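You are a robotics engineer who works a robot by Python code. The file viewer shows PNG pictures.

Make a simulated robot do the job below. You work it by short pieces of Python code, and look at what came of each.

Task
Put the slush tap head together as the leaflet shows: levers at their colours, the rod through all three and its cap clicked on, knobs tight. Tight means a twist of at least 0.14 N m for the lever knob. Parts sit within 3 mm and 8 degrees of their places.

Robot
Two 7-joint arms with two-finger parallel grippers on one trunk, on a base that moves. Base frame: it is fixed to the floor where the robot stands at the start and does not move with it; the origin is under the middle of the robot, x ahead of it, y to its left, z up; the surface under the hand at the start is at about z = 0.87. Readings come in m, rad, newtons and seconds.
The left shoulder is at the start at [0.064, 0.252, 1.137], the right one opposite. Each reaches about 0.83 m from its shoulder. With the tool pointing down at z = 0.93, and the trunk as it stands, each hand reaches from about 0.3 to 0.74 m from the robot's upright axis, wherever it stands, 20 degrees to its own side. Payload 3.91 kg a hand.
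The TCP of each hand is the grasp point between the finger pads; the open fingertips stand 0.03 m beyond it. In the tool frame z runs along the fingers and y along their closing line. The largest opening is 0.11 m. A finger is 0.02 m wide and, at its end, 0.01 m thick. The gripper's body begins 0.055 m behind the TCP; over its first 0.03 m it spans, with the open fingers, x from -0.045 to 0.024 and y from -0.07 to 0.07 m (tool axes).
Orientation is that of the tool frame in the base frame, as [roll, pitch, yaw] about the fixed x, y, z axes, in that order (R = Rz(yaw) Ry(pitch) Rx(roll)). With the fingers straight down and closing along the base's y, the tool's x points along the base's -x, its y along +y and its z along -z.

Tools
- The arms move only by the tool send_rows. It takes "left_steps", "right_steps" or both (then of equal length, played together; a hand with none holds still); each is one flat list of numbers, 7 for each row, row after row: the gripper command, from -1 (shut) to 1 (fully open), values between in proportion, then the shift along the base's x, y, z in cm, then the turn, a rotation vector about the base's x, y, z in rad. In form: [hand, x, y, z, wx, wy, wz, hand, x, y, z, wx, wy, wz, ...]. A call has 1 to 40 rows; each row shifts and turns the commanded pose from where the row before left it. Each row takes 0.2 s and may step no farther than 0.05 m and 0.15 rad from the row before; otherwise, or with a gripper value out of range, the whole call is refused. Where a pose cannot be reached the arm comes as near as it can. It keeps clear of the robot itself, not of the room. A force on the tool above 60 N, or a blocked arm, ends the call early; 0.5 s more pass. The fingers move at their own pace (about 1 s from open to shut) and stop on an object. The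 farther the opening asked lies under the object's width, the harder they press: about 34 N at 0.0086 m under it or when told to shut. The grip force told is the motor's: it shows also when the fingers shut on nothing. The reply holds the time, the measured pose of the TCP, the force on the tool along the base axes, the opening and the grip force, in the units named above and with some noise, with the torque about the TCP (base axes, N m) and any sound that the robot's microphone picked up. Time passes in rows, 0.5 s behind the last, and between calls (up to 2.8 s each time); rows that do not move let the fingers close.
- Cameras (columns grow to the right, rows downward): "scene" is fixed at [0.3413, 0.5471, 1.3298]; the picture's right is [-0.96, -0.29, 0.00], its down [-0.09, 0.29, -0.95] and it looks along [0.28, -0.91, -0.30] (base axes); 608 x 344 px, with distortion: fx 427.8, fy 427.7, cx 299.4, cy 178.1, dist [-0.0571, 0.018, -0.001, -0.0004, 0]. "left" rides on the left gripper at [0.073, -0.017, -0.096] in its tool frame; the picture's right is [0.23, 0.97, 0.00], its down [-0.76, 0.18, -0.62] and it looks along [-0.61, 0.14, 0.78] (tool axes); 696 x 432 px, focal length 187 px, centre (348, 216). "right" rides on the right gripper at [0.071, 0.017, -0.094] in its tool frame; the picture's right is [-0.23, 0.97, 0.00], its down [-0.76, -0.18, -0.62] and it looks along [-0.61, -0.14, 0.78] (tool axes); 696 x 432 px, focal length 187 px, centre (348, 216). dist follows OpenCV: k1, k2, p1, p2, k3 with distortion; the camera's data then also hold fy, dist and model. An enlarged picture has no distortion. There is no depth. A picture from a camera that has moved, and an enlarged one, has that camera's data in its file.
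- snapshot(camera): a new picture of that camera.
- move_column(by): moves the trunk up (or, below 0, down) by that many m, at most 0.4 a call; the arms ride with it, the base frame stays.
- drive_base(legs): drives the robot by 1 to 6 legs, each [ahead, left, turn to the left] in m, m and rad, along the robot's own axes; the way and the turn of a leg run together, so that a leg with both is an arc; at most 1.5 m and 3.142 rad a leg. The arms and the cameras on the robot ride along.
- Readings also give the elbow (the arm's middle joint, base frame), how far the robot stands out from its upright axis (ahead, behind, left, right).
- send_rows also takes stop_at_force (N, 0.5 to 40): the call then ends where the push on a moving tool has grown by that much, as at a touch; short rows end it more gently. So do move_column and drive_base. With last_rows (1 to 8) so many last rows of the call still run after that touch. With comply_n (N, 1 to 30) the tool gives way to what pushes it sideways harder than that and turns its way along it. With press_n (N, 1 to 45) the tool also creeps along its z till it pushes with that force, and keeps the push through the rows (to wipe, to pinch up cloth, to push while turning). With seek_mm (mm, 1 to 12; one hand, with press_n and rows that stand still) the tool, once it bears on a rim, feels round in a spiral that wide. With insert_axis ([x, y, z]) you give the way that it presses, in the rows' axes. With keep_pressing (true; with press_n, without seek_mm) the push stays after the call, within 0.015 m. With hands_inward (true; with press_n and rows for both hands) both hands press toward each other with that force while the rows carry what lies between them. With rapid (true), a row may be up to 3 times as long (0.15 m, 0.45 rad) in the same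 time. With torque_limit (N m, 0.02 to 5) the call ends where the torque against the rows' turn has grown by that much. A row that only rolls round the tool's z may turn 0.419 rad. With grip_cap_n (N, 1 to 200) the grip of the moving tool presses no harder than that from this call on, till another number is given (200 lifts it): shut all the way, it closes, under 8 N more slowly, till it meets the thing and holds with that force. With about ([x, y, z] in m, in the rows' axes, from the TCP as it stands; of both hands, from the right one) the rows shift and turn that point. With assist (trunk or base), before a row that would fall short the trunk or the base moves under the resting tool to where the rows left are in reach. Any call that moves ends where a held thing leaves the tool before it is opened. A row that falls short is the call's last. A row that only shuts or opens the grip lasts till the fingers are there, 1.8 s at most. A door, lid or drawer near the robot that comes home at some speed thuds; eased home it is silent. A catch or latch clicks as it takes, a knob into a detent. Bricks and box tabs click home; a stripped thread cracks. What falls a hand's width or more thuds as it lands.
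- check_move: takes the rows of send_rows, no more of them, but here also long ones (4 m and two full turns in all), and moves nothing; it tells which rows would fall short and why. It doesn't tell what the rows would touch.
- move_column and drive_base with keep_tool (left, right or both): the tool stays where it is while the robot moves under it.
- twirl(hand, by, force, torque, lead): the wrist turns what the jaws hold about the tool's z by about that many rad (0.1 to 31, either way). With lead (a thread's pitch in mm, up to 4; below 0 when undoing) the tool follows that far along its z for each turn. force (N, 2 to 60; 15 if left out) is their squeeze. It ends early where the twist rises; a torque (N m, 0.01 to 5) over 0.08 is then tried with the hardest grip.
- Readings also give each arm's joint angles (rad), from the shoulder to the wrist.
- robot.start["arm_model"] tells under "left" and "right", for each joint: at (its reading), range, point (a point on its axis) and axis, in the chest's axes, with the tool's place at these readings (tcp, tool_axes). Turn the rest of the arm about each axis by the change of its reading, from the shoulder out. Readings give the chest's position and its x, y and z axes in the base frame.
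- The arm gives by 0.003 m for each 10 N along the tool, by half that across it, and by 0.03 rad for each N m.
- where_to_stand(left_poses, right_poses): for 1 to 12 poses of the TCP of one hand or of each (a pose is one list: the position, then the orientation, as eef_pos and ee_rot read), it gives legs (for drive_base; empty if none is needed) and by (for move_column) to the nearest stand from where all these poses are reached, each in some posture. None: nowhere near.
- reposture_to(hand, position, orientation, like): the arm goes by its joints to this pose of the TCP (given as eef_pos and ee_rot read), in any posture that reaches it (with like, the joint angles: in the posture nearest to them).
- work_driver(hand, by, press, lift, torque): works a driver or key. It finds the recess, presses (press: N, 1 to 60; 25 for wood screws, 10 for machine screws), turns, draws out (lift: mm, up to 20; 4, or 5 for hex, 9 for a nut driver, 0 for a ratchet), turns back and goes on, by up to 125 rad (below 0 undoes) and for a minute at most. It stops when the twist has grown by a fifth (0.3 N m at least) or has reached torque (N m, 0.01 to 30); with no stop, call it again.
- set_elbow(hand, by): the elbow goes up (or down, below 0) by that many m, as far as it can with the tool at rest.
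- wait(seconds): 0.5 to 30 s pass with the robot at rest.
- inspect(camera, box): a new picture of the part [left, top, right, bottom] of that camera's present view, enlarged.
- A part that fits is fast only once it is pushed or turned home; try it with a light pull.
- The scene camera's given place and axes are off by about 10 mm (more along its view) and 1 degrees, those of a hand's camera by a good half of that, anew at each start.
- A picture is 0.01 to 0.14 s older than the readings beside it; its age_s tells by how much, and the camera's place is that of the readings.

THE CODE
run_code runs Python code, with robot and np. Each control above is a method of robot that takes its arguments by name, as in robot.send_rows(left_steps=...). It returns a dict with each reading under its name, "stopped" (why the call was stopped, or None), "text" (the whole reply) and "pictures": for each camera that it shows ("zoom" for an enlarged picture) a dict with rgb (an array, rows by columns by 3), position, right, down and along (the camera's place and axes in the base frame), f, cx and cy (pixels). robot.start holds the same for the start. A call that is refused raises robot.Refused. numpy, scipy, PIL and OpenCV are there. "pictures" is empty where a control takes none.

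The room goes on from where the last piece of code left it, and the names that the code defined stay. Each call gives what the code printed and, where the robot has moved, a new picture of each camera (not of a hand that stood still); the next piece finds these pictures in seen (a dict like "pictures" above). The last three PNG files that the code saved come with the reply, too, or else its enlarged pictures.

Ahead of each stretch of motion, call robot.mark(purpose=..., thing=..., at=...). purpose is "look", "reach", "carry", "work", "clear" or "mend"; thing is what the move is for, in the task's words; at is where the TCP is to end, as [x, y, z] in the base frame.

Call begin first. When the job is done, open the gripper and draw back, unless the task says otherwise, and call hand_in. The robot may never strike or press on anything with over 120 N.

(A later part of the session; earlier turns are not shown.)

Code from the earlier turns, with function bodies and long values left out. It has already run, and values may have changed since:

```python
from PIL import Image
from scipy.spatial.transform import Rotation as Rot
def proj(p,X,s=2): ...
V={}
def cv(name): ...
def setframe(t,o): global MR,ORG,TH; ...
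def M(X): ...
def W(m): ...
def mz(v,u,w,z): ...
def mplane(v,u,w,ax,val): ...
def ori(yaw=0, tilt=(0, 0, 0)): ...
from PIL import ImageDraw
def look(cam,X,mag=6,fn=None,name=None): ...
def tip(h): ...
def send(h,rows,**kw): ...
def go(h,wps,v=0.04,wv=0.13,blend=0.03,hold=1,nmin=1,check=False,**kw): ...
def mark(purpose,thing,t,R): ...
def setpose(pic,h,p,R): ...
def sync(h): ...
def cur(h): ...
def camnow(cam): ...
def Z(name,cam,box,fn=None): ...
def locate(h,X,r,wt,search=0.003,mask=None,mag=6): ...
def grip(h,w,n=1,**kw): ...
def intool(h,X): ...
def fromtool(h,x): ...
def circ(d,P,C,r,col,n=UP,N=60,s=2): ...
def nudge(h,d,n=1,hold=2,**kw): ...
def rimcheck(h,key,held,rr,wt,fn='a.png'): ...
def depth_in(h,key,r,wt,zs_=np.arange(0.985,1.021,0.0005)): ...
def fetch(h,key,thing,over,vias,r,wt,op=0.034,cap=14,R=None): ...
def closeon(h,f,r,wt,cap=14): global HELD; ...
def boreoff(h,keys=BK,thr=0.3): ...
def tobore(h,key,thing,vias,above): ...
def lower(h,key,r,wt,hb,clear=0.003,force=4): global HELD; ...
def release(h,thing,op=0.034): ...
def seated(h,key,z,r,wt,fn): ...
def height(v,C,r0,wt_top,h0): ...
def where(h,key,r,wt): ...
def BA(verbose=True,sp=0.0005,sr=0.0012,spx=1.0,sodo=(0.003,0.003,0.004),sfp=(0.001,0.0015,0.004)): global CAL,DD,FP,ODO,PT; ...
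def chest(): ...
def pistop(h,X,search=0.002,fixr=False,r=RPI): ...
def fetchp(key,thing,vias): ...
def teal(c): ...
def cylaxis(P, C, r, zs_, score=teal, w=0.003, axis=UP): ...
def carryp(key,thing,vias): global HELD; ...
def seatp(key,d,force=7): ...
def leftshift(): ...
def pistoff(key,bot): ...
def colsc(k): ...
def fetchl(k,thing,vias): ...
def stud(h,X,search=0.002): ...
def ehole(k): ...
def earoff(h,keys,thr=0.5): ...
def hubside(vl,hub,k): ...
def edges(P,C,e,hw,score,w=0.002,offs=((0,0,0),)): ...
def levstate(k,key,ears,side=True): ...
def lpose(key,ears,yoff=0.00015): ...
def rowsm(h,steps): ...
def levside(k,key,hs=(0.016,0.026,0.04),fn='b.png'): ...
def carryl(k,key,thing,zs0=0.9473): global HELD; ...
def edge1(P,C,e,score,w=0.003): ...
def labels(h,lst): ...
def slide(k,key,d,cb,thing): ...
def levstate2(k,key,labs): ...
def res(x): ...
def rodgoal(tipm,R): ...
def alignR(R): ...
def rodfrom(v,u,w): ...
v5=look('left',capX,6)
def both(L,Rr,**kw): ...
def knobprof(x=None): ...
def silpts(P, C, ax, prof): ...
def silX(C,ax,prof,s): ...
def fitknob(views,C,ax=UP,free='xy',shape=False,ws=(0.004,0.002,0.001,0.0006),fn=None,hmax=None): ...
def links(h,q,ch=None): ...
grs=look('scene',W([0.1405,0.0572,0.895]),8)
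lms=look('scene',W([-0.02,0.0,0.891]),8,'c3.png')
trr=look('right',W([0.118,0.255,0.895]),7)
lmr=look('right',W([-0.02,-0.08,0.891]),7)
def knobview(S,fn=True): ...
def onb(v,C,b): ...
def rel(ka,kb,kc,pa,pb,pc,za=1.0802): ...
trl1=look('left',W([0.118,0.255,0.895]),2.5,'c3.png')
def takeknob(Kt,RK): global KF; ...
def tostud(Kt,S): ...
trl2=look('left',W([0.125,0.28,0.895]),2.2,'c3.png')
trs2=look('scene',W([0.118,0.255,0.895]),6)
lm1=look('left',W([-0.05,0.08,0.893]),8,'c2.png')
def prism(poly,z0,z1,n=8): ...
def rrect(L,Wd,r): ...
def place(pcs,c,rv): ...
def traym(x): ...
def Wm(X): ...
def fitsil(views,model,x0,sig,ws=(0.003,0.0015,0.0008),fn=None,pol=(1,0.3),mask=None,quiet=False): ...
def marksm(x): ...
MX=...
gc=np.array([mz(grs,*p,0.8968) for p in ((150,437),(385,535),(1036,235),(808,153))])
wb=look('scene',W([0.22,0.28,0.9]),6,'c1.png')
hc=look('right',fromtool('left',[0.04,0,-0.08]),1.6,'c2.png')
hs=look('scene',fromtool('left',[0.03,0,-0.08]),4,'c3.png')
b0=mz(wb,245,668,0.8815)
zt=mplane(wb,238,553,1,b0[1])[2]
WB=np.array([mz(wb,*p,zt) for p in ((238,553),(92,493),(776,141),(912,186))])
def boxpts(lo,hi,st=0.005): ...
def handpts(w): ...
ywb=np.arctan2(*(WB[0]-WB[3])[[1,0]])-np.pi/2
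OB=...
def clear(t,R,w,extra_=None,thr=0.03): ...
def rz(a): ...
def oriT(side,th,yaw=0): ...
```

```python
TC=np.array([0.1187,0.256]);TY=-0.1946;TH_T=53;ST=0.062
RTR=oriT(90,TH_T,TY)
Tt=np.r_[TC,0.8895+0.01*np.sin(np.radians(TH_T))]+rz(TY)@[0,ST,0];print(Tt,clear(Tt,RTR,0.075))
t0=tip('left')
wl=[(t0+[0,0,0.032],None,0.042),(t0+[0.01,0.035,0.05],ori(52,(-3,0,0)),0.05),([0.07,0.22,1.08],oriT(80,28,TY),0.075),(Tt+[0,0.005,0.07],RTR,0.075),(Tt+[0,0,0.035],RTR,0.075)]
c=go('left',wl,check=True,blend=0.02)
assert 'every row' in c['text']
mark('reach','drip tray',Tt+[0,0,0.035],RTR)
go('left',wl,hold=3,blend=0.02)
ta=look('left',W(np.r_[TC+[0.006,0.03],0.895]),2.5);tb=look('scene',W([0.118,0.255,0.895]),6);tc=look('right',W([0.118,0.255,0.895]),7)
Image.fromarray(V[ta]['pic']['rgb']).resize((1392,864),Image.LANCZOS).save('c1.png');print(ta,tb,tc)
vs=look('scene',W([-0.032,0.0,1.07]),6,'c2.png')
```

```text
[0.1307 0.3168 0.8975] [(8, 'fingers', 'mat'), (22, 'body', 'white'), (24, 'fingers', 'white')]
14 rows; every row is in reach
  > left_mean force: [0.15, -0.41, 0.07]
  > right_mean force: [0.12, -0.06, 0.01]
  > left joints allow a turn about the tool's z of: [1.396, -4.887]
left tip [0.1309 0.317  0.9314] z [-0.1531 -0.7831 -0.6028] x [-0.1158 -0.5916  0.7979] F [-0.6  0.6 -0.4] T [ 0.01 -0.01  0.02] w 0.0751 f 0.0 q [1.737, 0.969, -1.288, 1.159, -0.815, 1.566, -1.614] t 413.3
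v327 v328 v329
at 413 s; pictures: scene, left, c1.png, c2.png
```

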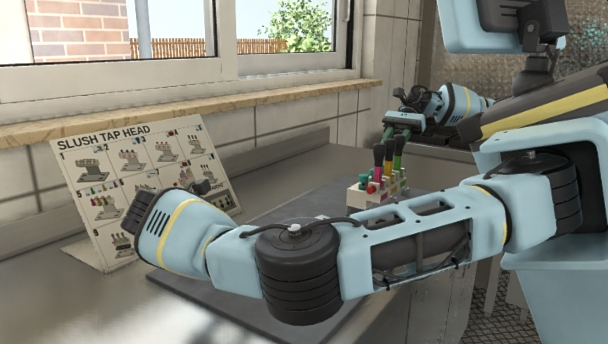

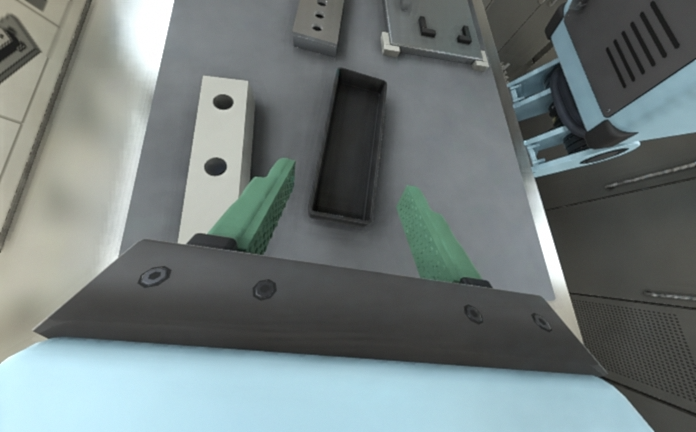

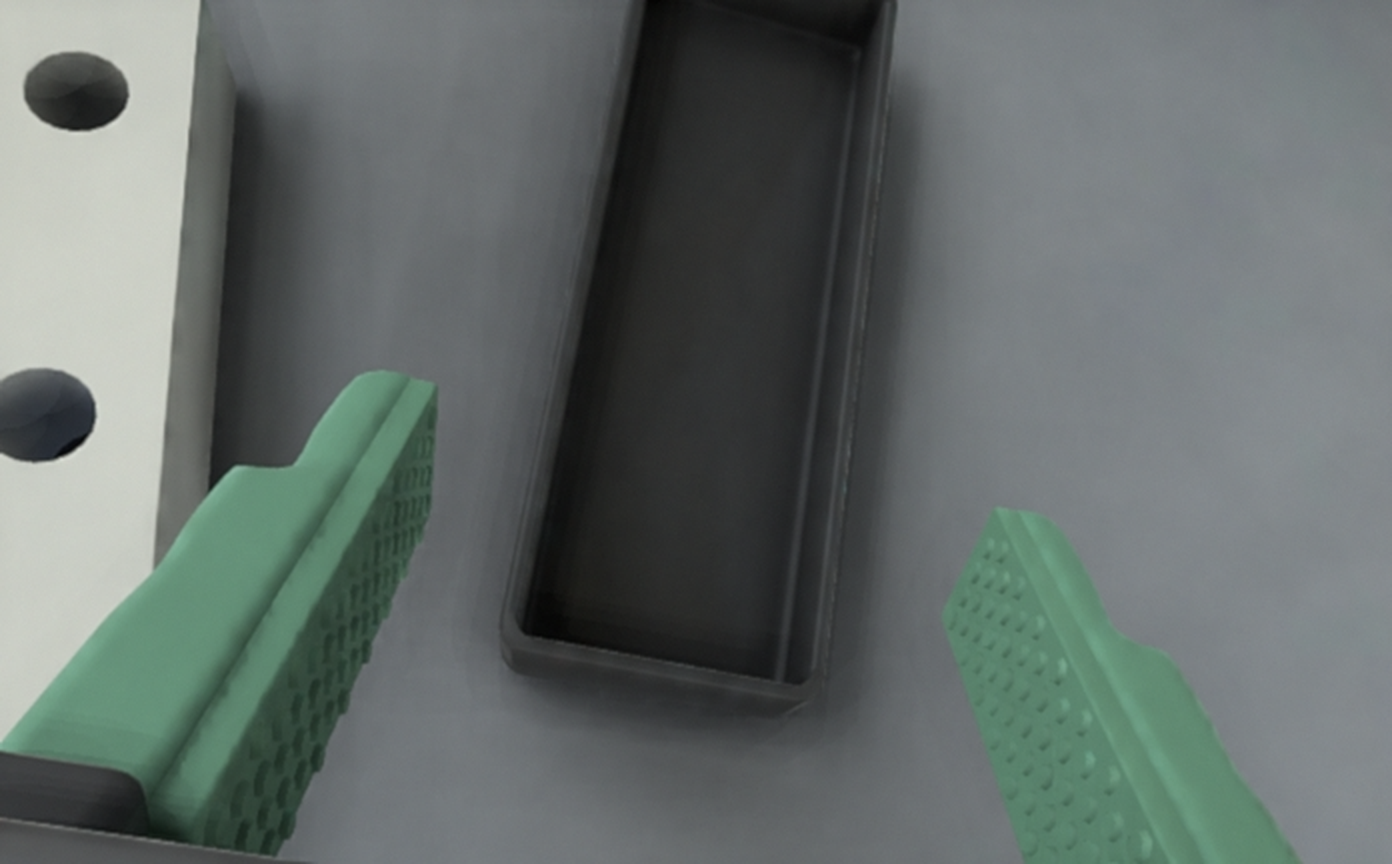

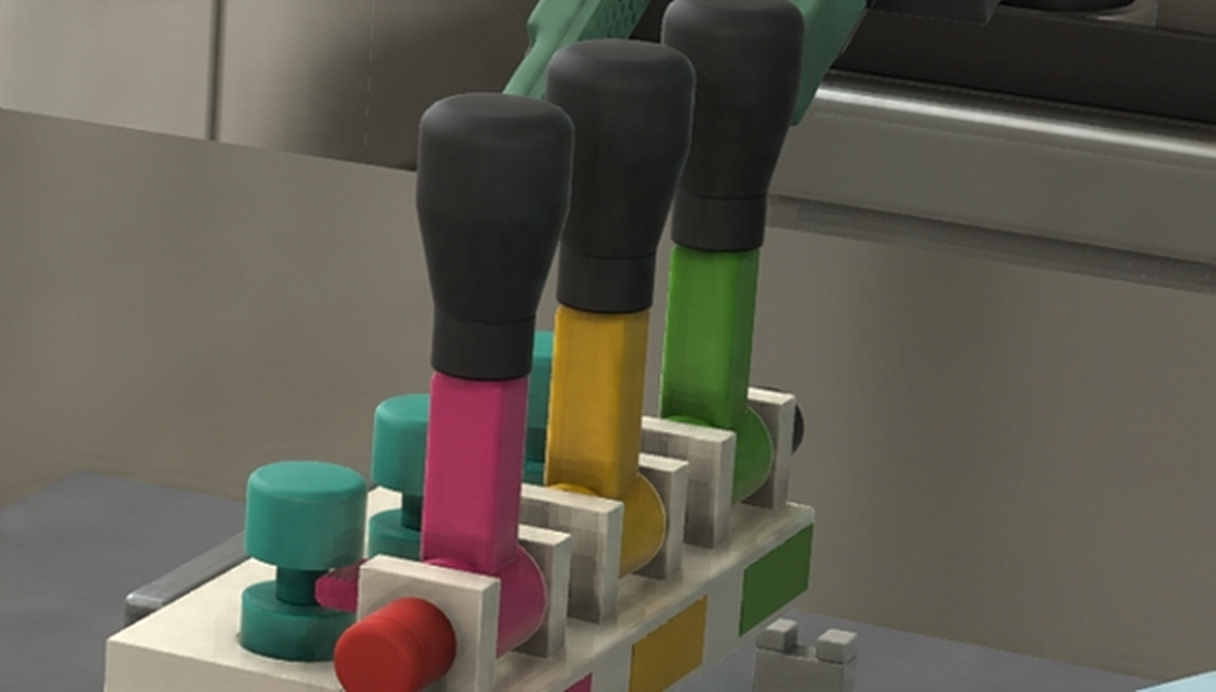

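```python
def rimm(x): # inner rim: a,b,z(bottom), rx,ry,rz, L,W,H
    P,n=rrect(x[6],x[7],0.002);return place([prism(P,x[8]-0.00005,x[8],n)],x[:3],x[3:6])
def draw(v,models,fn,cols=((255,255,0),(0,255,255),(255,0,255))):
    P=cv(v);im=Image.fromarray(P['rgb']).resize((P['rgb'].shape[1]*2,P['rgb'].shape[0]*2),Image.LANCZOS);d=ImageDraw.Draw(im)
    for pcs,col in zip(models,cols):
        for vv,p in pcs:
            for u,w in proj(P,Wm(p),2): d.ellipse([u-1.2,w-1.2,u+1.2,w+1.2],fill=col)
    im.save(fn)
ta=look('left',W(np.r_[TC+[0.003,0.012],0.898]),2.3)
RX=fitsil([ta,trs2,trl1,trl2,trr],rimm,[0.1187,0.256,0.8815,0,0,TY,0.154,0.050,0.020],[.01,.01,0,0,0,.1,.005,.005,.001],ws=(0.002,0.001,0.0006),pol=(1,0))
RX1=fitsil([ta],rimm,RX,[.01,.01,0,0,0,.1,0,0,0],ws=(0.002,0.001,0.0006),pol=(1,0))
draw(ta,[rimm(RX1),traym(np.r_[RX1[:6],RX1[6]+0.005,RX1[7]+0.005,RX1[8]])],'c1.png')
draw(trs2,[rimm(RX),traym(np.r_[RX[:6],RX[6]+0.005,RX[7]+0.005,RX[8]])],'c2.png')
```

```text
fit [0.1192, 0.2552, 0.8815, -0.0, 0.0, -0.1946, 0.1542, 0.0512, 0.0202] inl 0.87
 fit [0.1194, 0.255, 0.8815, -0.0, 0.0, -0.1921, 0.1542, 0.0512, 0.0202] inl 0.97
at 413 s; pictures: c1.png, c2.png
```

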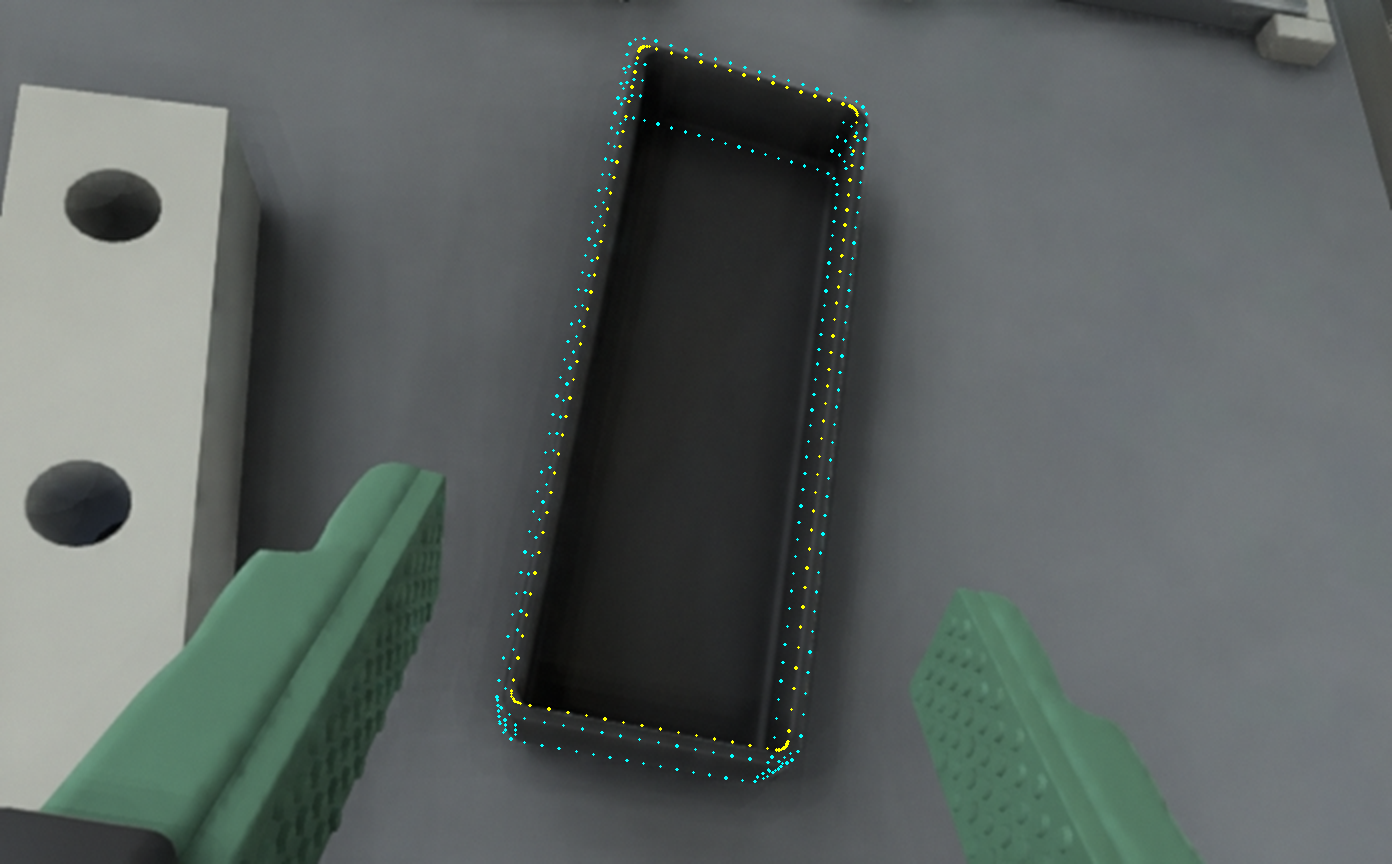

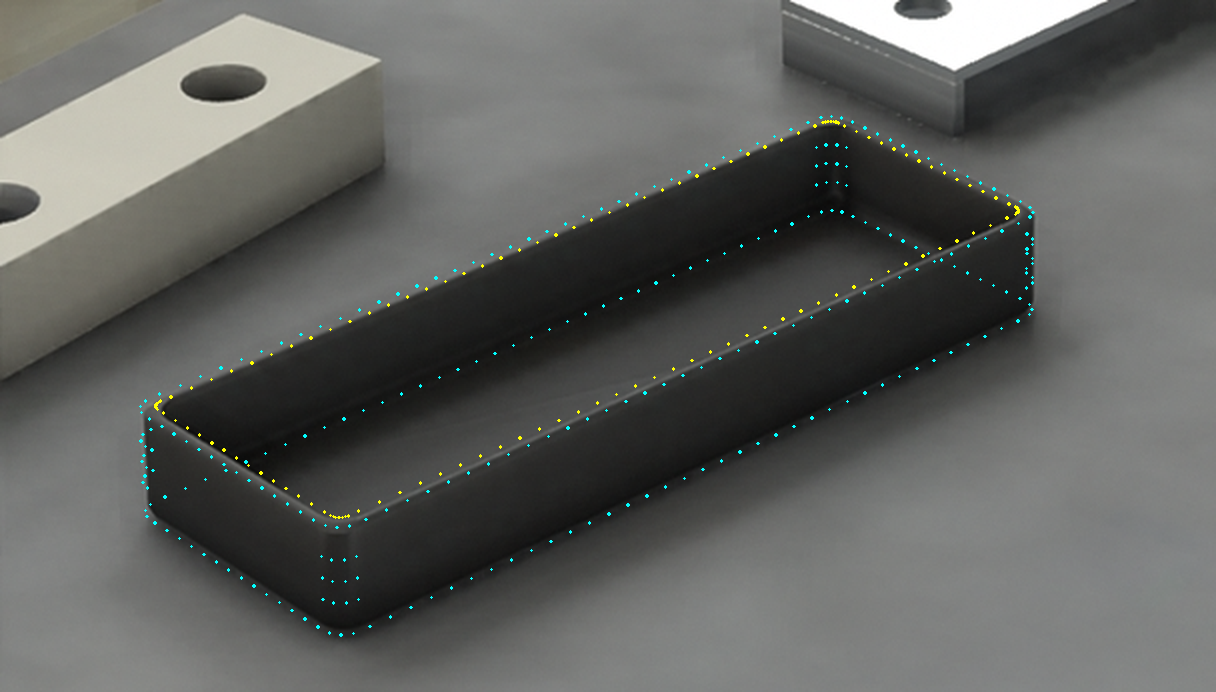

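```python
TC=np.array([0.1190,0.2555])
Tt=np.r_[TC,0.8893+0.01*np.sin(np.radians(TH_T))]+rz(TY)@[0,0.061,0]
mark('reach','drip tray',Tt,RTR)
go('left',[(Tt+[0,0,0.015],RTR,0.072),(Tt,RTR,0.066)],v=0.02,hold=1)
grip('left',0.0,1)
ta=look('left',W(np.r_[TC+[0.003,0.005],0.898]),1.9)
RX1=fitsil([ta],rimm,np.r_[TC,RX[2:]],[.01,.01,0,0,0,.1,0,0,0],ws=(0.002,0.001,0.0006),pol=(1,0))
draw(ta,[rimm(RX1)],'c1.png')
def inhand(x):
    p,R=cur('left');return R.T@(W(x[:3])-p),R.T@MR@Rot.from_rotvec(x[3:6]).as_matrix()
def fromhand(H):
    p,R=cur('left');return np.r_[M(p+R@H[0]),Rot.from_matrix(MR.T@R@H[1]).as_rotvec()]
def handfor(H,c,rv=(0,0,0)):
    R=MR@Rot.from_rotvec(rv).as_matrix()@H[1].T;p=W(c)-R@H[0];return M(p+0.03*R[:,2]),R
HT=inhand(RX1);print(HT,handfor(HT,[-0.0198,0.002,0.8916]))
```

```text
> left joints allow a turn about the tool's z of: [1.396, -5.061]
left tip [0.1312 0.3148 0.8979] z [-0.1542 -0.7839 -0.6014] x [-0.115  -0.5903  0.799 ] F [ 0.2 -0.  -0.6] T [-0.02 -0.01  0.02] w 0.0662 f 0.1 q [1.691, 0.944, -1.323, 1.121, -0.81, 1.527, -1.684] t 414.9
  > left_mean force: [-0.15, -0.07, -0.06]
  > right_mean force: [0.02, 0.44, -0.01]
  > left joints allow a turn about the tool's z of: [1.396, -5.061]
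left tip [0.1311 0.3148 0.8978] z [-0.1544 -0.7836 -0.6017] x [-0.1143 -0.5908  0.7987] F [-0.8 -0.5 -0.3] T [ 0.   -0.01 -0.01] w 0.0552 f 34.2 q [1.691, 0.944, -1.323, 1.121, -0.81, 1.527, -1.684] t 415.9
 fit [0.1176, 0.2549, 0.8815, 0.0, 0.0, -0.1937, 0.1542, 0.0512, 0.0202] inl 0.93
(array([0.0239, 0.0017, 0.0888]), array([[ 0.0015, -0.6017,  0.7987],
       [-1.    , -0.0004,  0.0016],
       [-0.0007, -0.7987, -0.6017]])) (array([-0.0181,  0.0633,  0.9079]), array([[-0.1705, -0.9584, -0.2288],
       [-0.5771,  0.2853, -0.7652],
       [ 0.7987,  0.0016, -0.6017]]))
at 416 s; pictures: scene, left, c1.png
```

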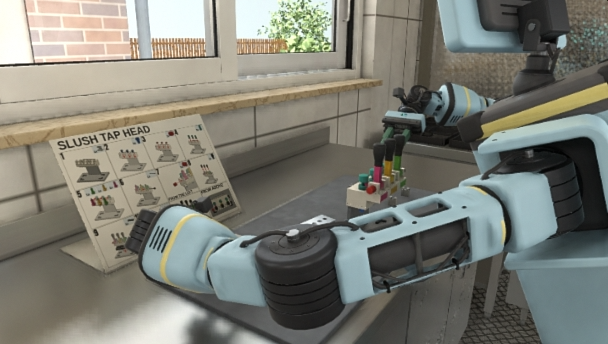

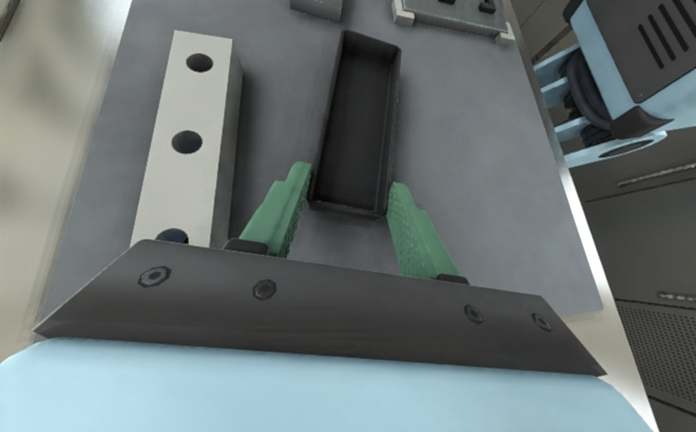

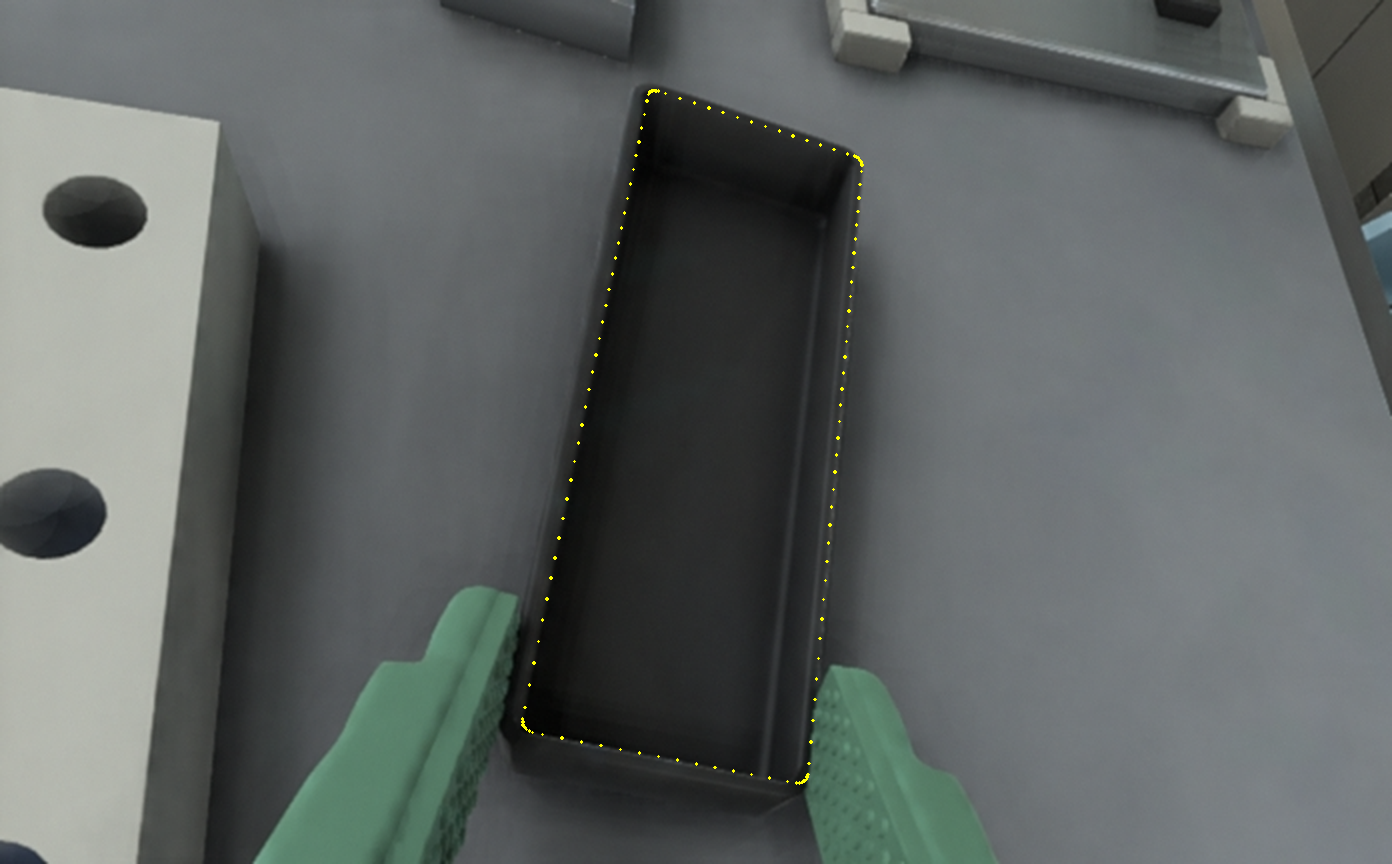

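```python
HT=(HT[0]*[1,0,1],HT[1])
MC=np.array([-0.0198,0.002])
def loadpts(H,half): return boxpts([-half[0],-half[1],0],[half[0],half[1],half[2]])@H[1].T+H[0]
LP=loadpts(HT,[0.028,0.08,0.02])
cs=[([0.115,0.255,0.908],TY),([0.04,0.235,0.918],-0.08),([-0.0198,0.16,0.916],0),([-0.0198,0.07,0.913],0),([-0.0198,0.002,0.909],0)]
wl=[handfor(HT,c,(0,0,y)) for c,y in cs]
for t,R in wl: print(np.round(t,3),clear(t,R,0.055,LP,0.02))
c=go('left',wl,check=True,blend=0.025,v=0.03)
assert 'every row' in c['text']
mark('carry','drip tray',*wl[-1])
go('left',wl,hold=3,blend=0.025,v=0.03)
X0=fromhand(HT);print(X0)
ta=look('left',W([-0.02,0.06,0.90]),3);tb=look('scene',W([-0.02,0.0,0.90]),7);tc=look('right',W([-0.02,-0.06,0.90]),6);print(ta,tb,tc)
TD=[0.159,0.056,0.0202]
for v,fn in((ta,'c1.png'),(tb,'c2.png'),(tc,'c3.png')): draw(v,[traym(np.r_[X0,TD]),marksm(MX)],fn)
```

```text
[0.127 0.315 0.924] []
[0.045 0.296 0.934] []
[-0.02   0.221  0.932] []
[-0.02   0.131  0.929] []
[-0.02   0.063  0.925] [(14, 'fingers', 'column'), (17, 'load', 'plate')]
15 rows; every row is in reach
  > left_mean force: [0.05, -0.32, -0.49]
  > right_mean force: [-0.29, -0.04, -0.24]
  > left joints allow a turn about the tool's z of: [2.443, -4.887]
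left tip [-0.0194  0.0643  0.9254] z [-0.0026 -0.7961 -0.6052] x [-0.0022 -0.6052  0.7961] F [-0.2 -0.7  0. ] T [ 0.09 -0.02  0.01] w 0.0552 f 33.8 q [1.712, 0.995, -1.47, 2.218, -1.368, 0.702, -0.571] t 419.6
[-0.0196  0.003   0.9088  0.0043 -0.0018 -0.0038]
v333 v334 v335
at 420 s; pictures: scene, left, c1.png, c2.png, c3.png
```

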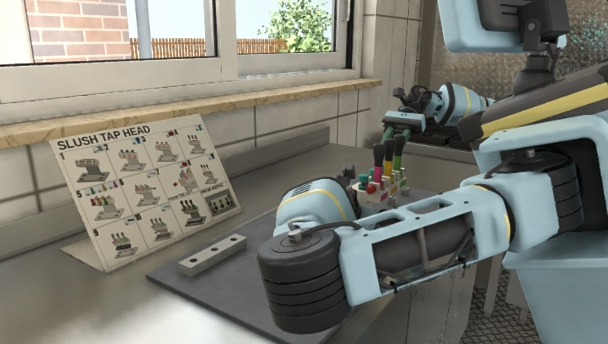

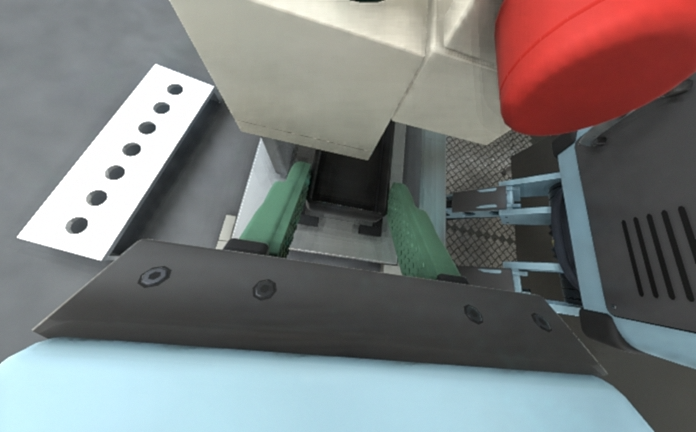

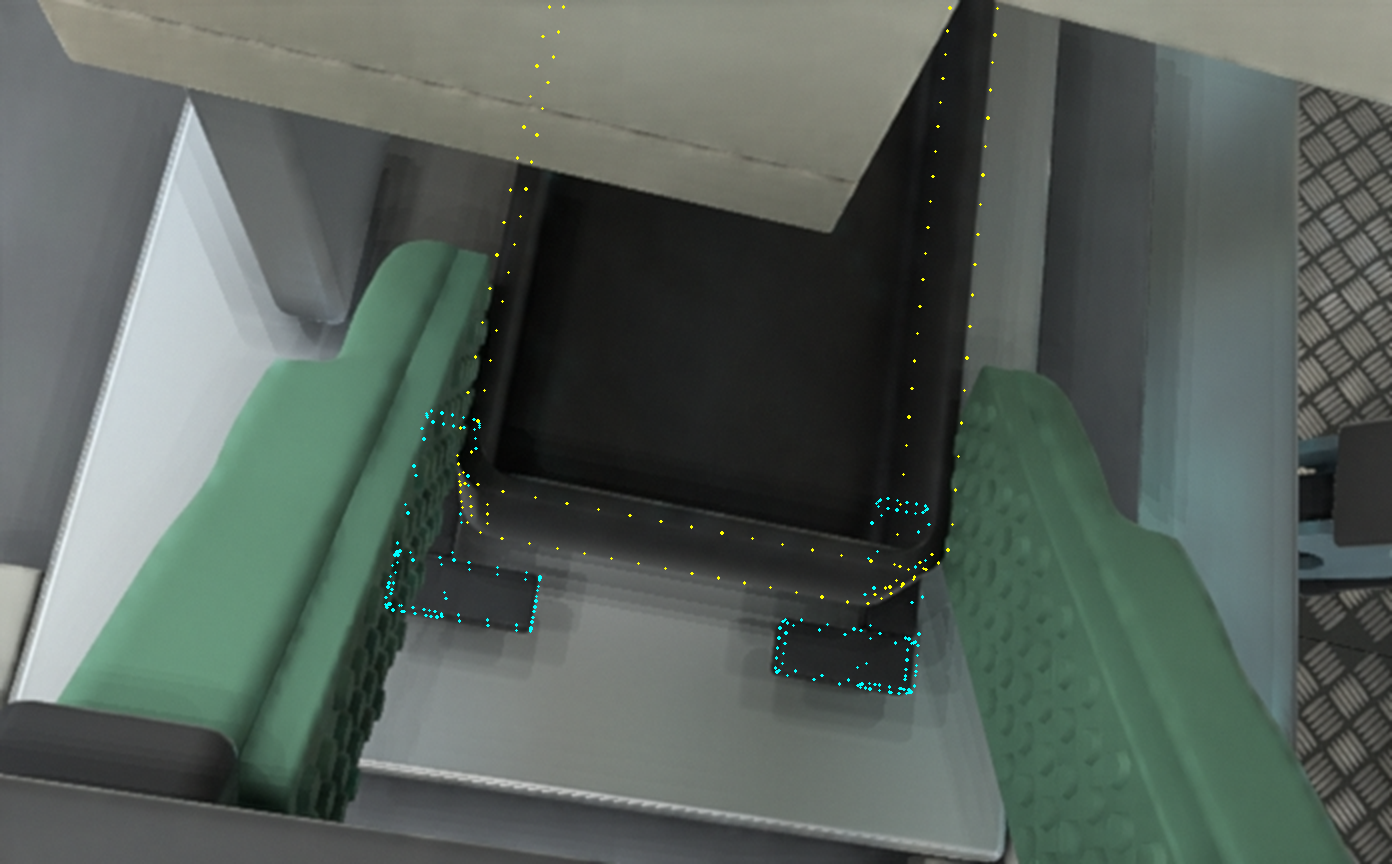

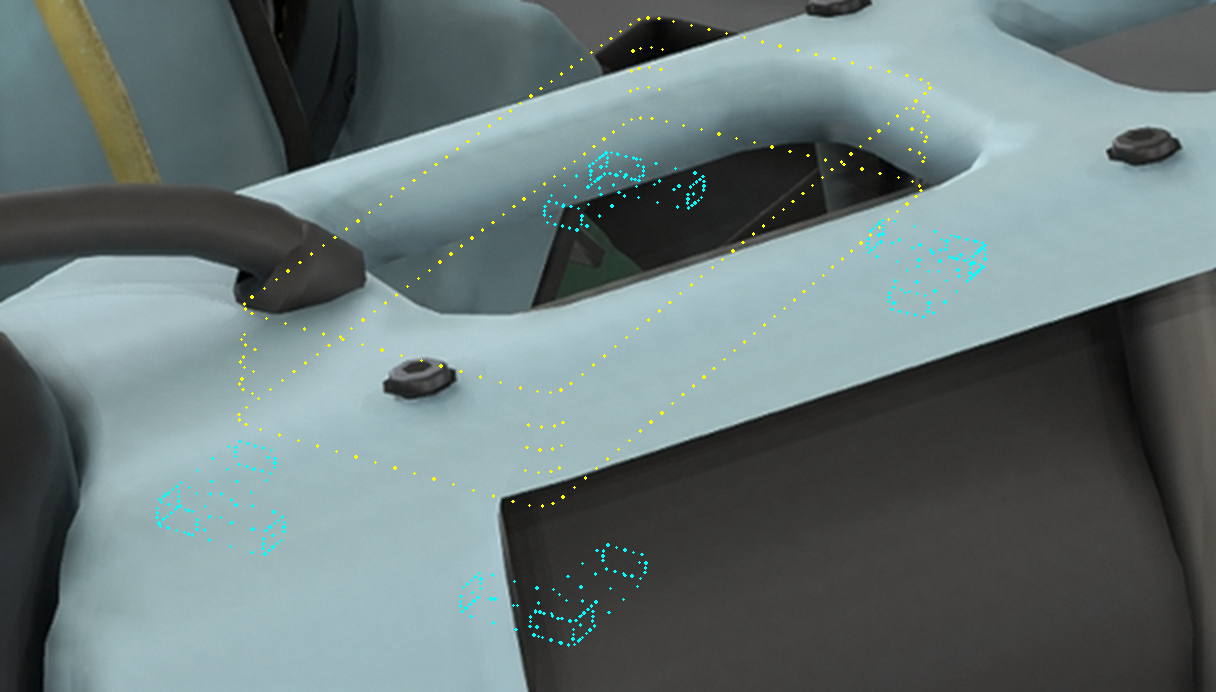

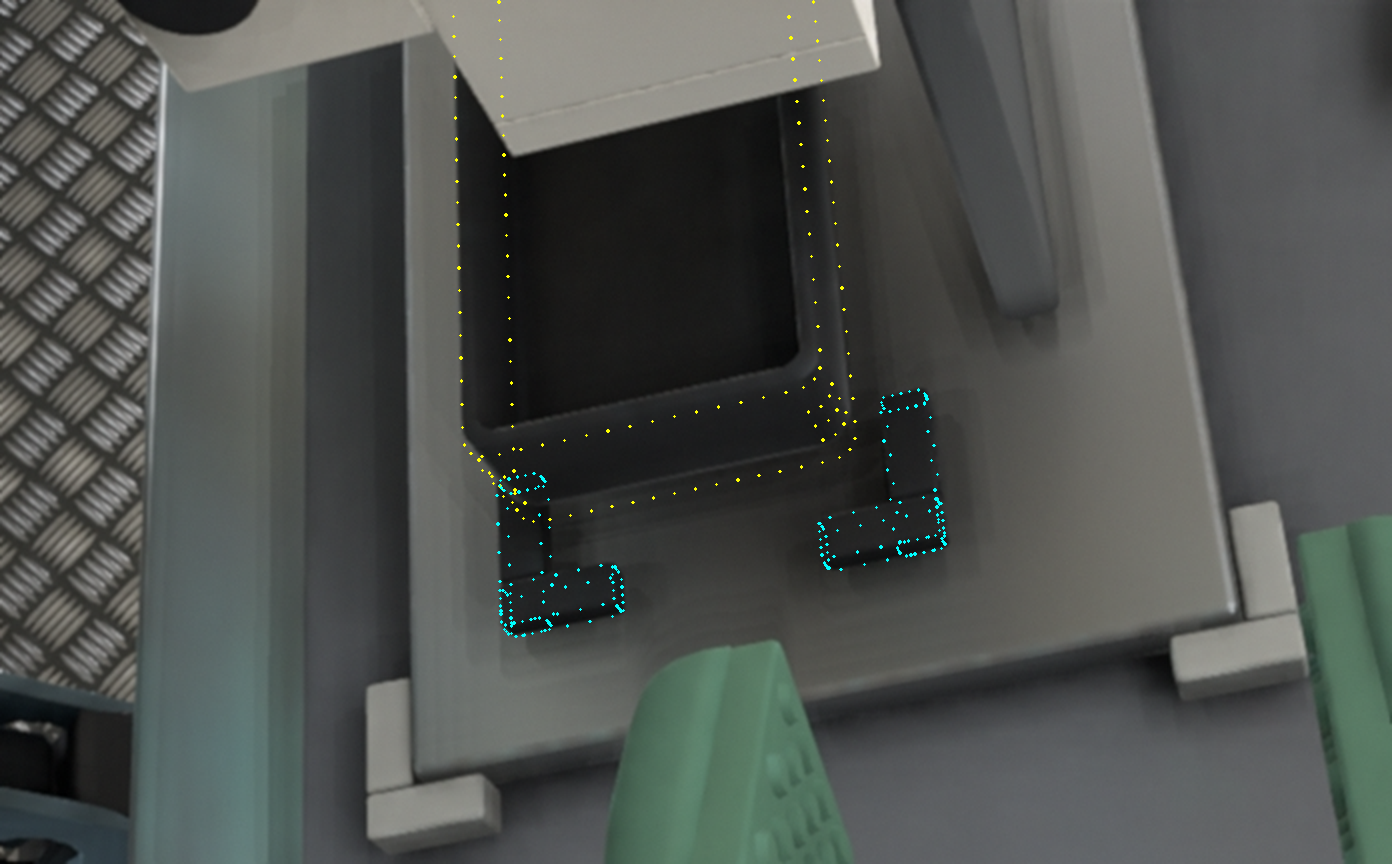

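```python
mark('carry','drip tray',tip('left')+[0,-0.002,-0.0105],cur('left')[1])
r=send('left',rowsm('left',[(0,-0.7,-3),(0,-0.7,-3.5),(0,-0.4,-2.5),(0,0,-1.5)]+[(0,0,0)]*3),stop_at_force=5)
X0=fromhand(HT);print(X0)
ta=look('left',W([-0.02,0.075,0.895]),4);tc=look('right',W([-0.02,-0.07,0.895]),9);print(ta,tc)
for v,fn in((ta,'c1.png'),(tc,'c3.png')): draw(v,[traym(np.r_[X0,TD]),marksm(MX)],fn)
```

```text
> left_mean force: [-0.17, -0.08, -0.66]
  > right_mean force: [0.09, -0.13, 0.25]
  > left joints allow a turn about the tool's z of: [2.443, -5.061]
left tip [-0.0199  0.0622  0.9158] z [-0.0037 -0.7961 -0.6051] x [-0.0025 -0.6051  0.7961] F [-0.3  0.7 -0.8] T [0.07 0.02 0.  ] w 0.0552 f 33.6 q [1.691, 0.986, -1.48, 2.208, -1.388, 0.686, -0.579] t 421.2
[-0.0202  0.0009  0.8992  0.0043 -0.0014 -0.0049]
v336 v337
at 421 s; pictures: scene, left, c1.png, c3.png
```

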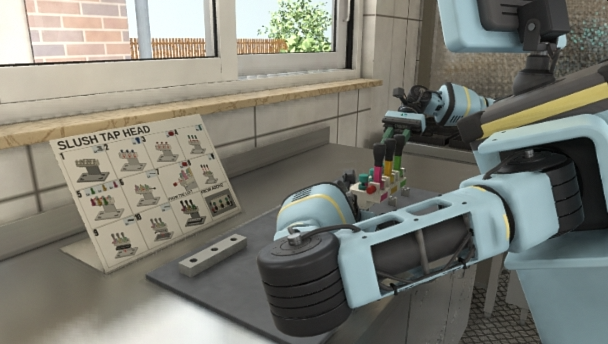

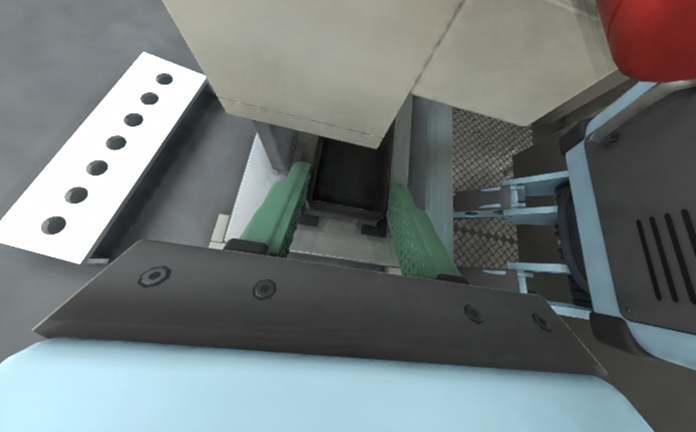

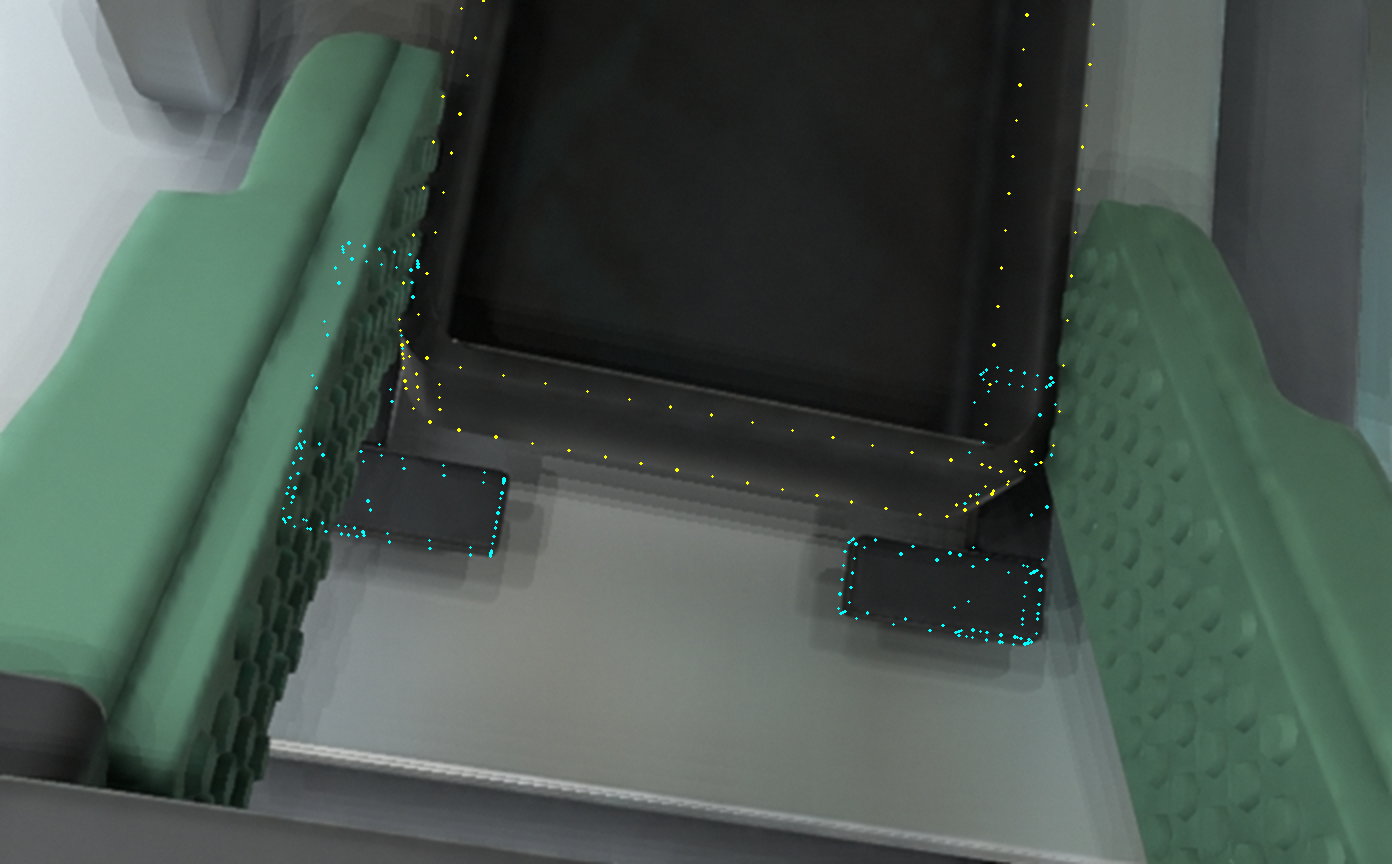

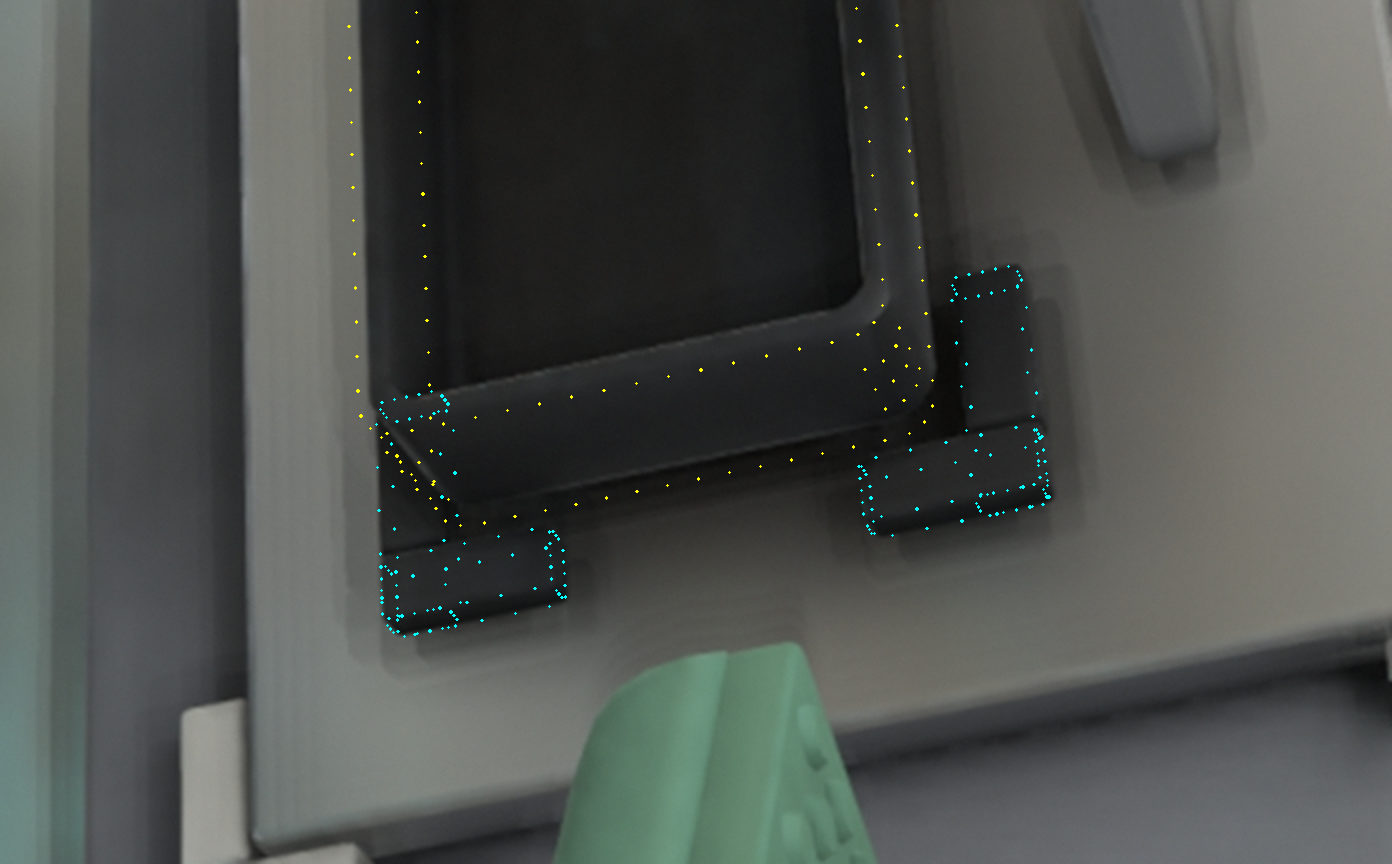

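```python
mark('carry','drip tray',tip('left')+[0,0,-0.0076],cur('left')[1])
r=send('left',rowsm('left',[(0.15,0.15,-2),(0.15,0.15,-2),(0,0,-1.5),(0,0,-1.2),(0,0,-1),(0,0,-1),(0,0,-1),(0,0,-1)]+[(0,0,0)]*2),stop_at_force=3.5)
X0=fromhand(HT);print(X0,r['stopped'])
ta=look('left',W([-0.02,0.075,0.895]),4);tc=look('right',W([-0.02,-0.07,0.895]),9);print(ta,tc)
for v,fn in((ta,'c1.png'),(tc,'c3.png')): draw(v,[traym(np.r_[X0,TD])],fn)
```

```text
> left joints allow a turn about the tool's z of: [2.443, -5.061]
  > stopped in row 8 (left hand): the force on the tool changed by as much as was asked; the commanded pose now lies on the row's line, as far along as the tool got
left tip [-0.0196  0.0624  0.9076] z [-0.0035 -0.7986 -0.6019] x [-0.0012 -0.6019  0.7986] F [-0.7  0.4 -0.1] T [-0.04  0.04  0.  ] w 0.0552 f 34.5 q [1.67, 0.984, -1.485, 2.199, -1.393, 0.675, -0.599] t 423.4
[-0.0198  0.001   0.8913  0.0002 -0.0004 -0.0039] stopped in row 8 (left hand): the force on the tool changed by as much as was asked; the commanded pose now lies on the row's line, as far along as the tool got
v338 v339
at 423 s; pictures: scene, left, c1.png, c3.png
```

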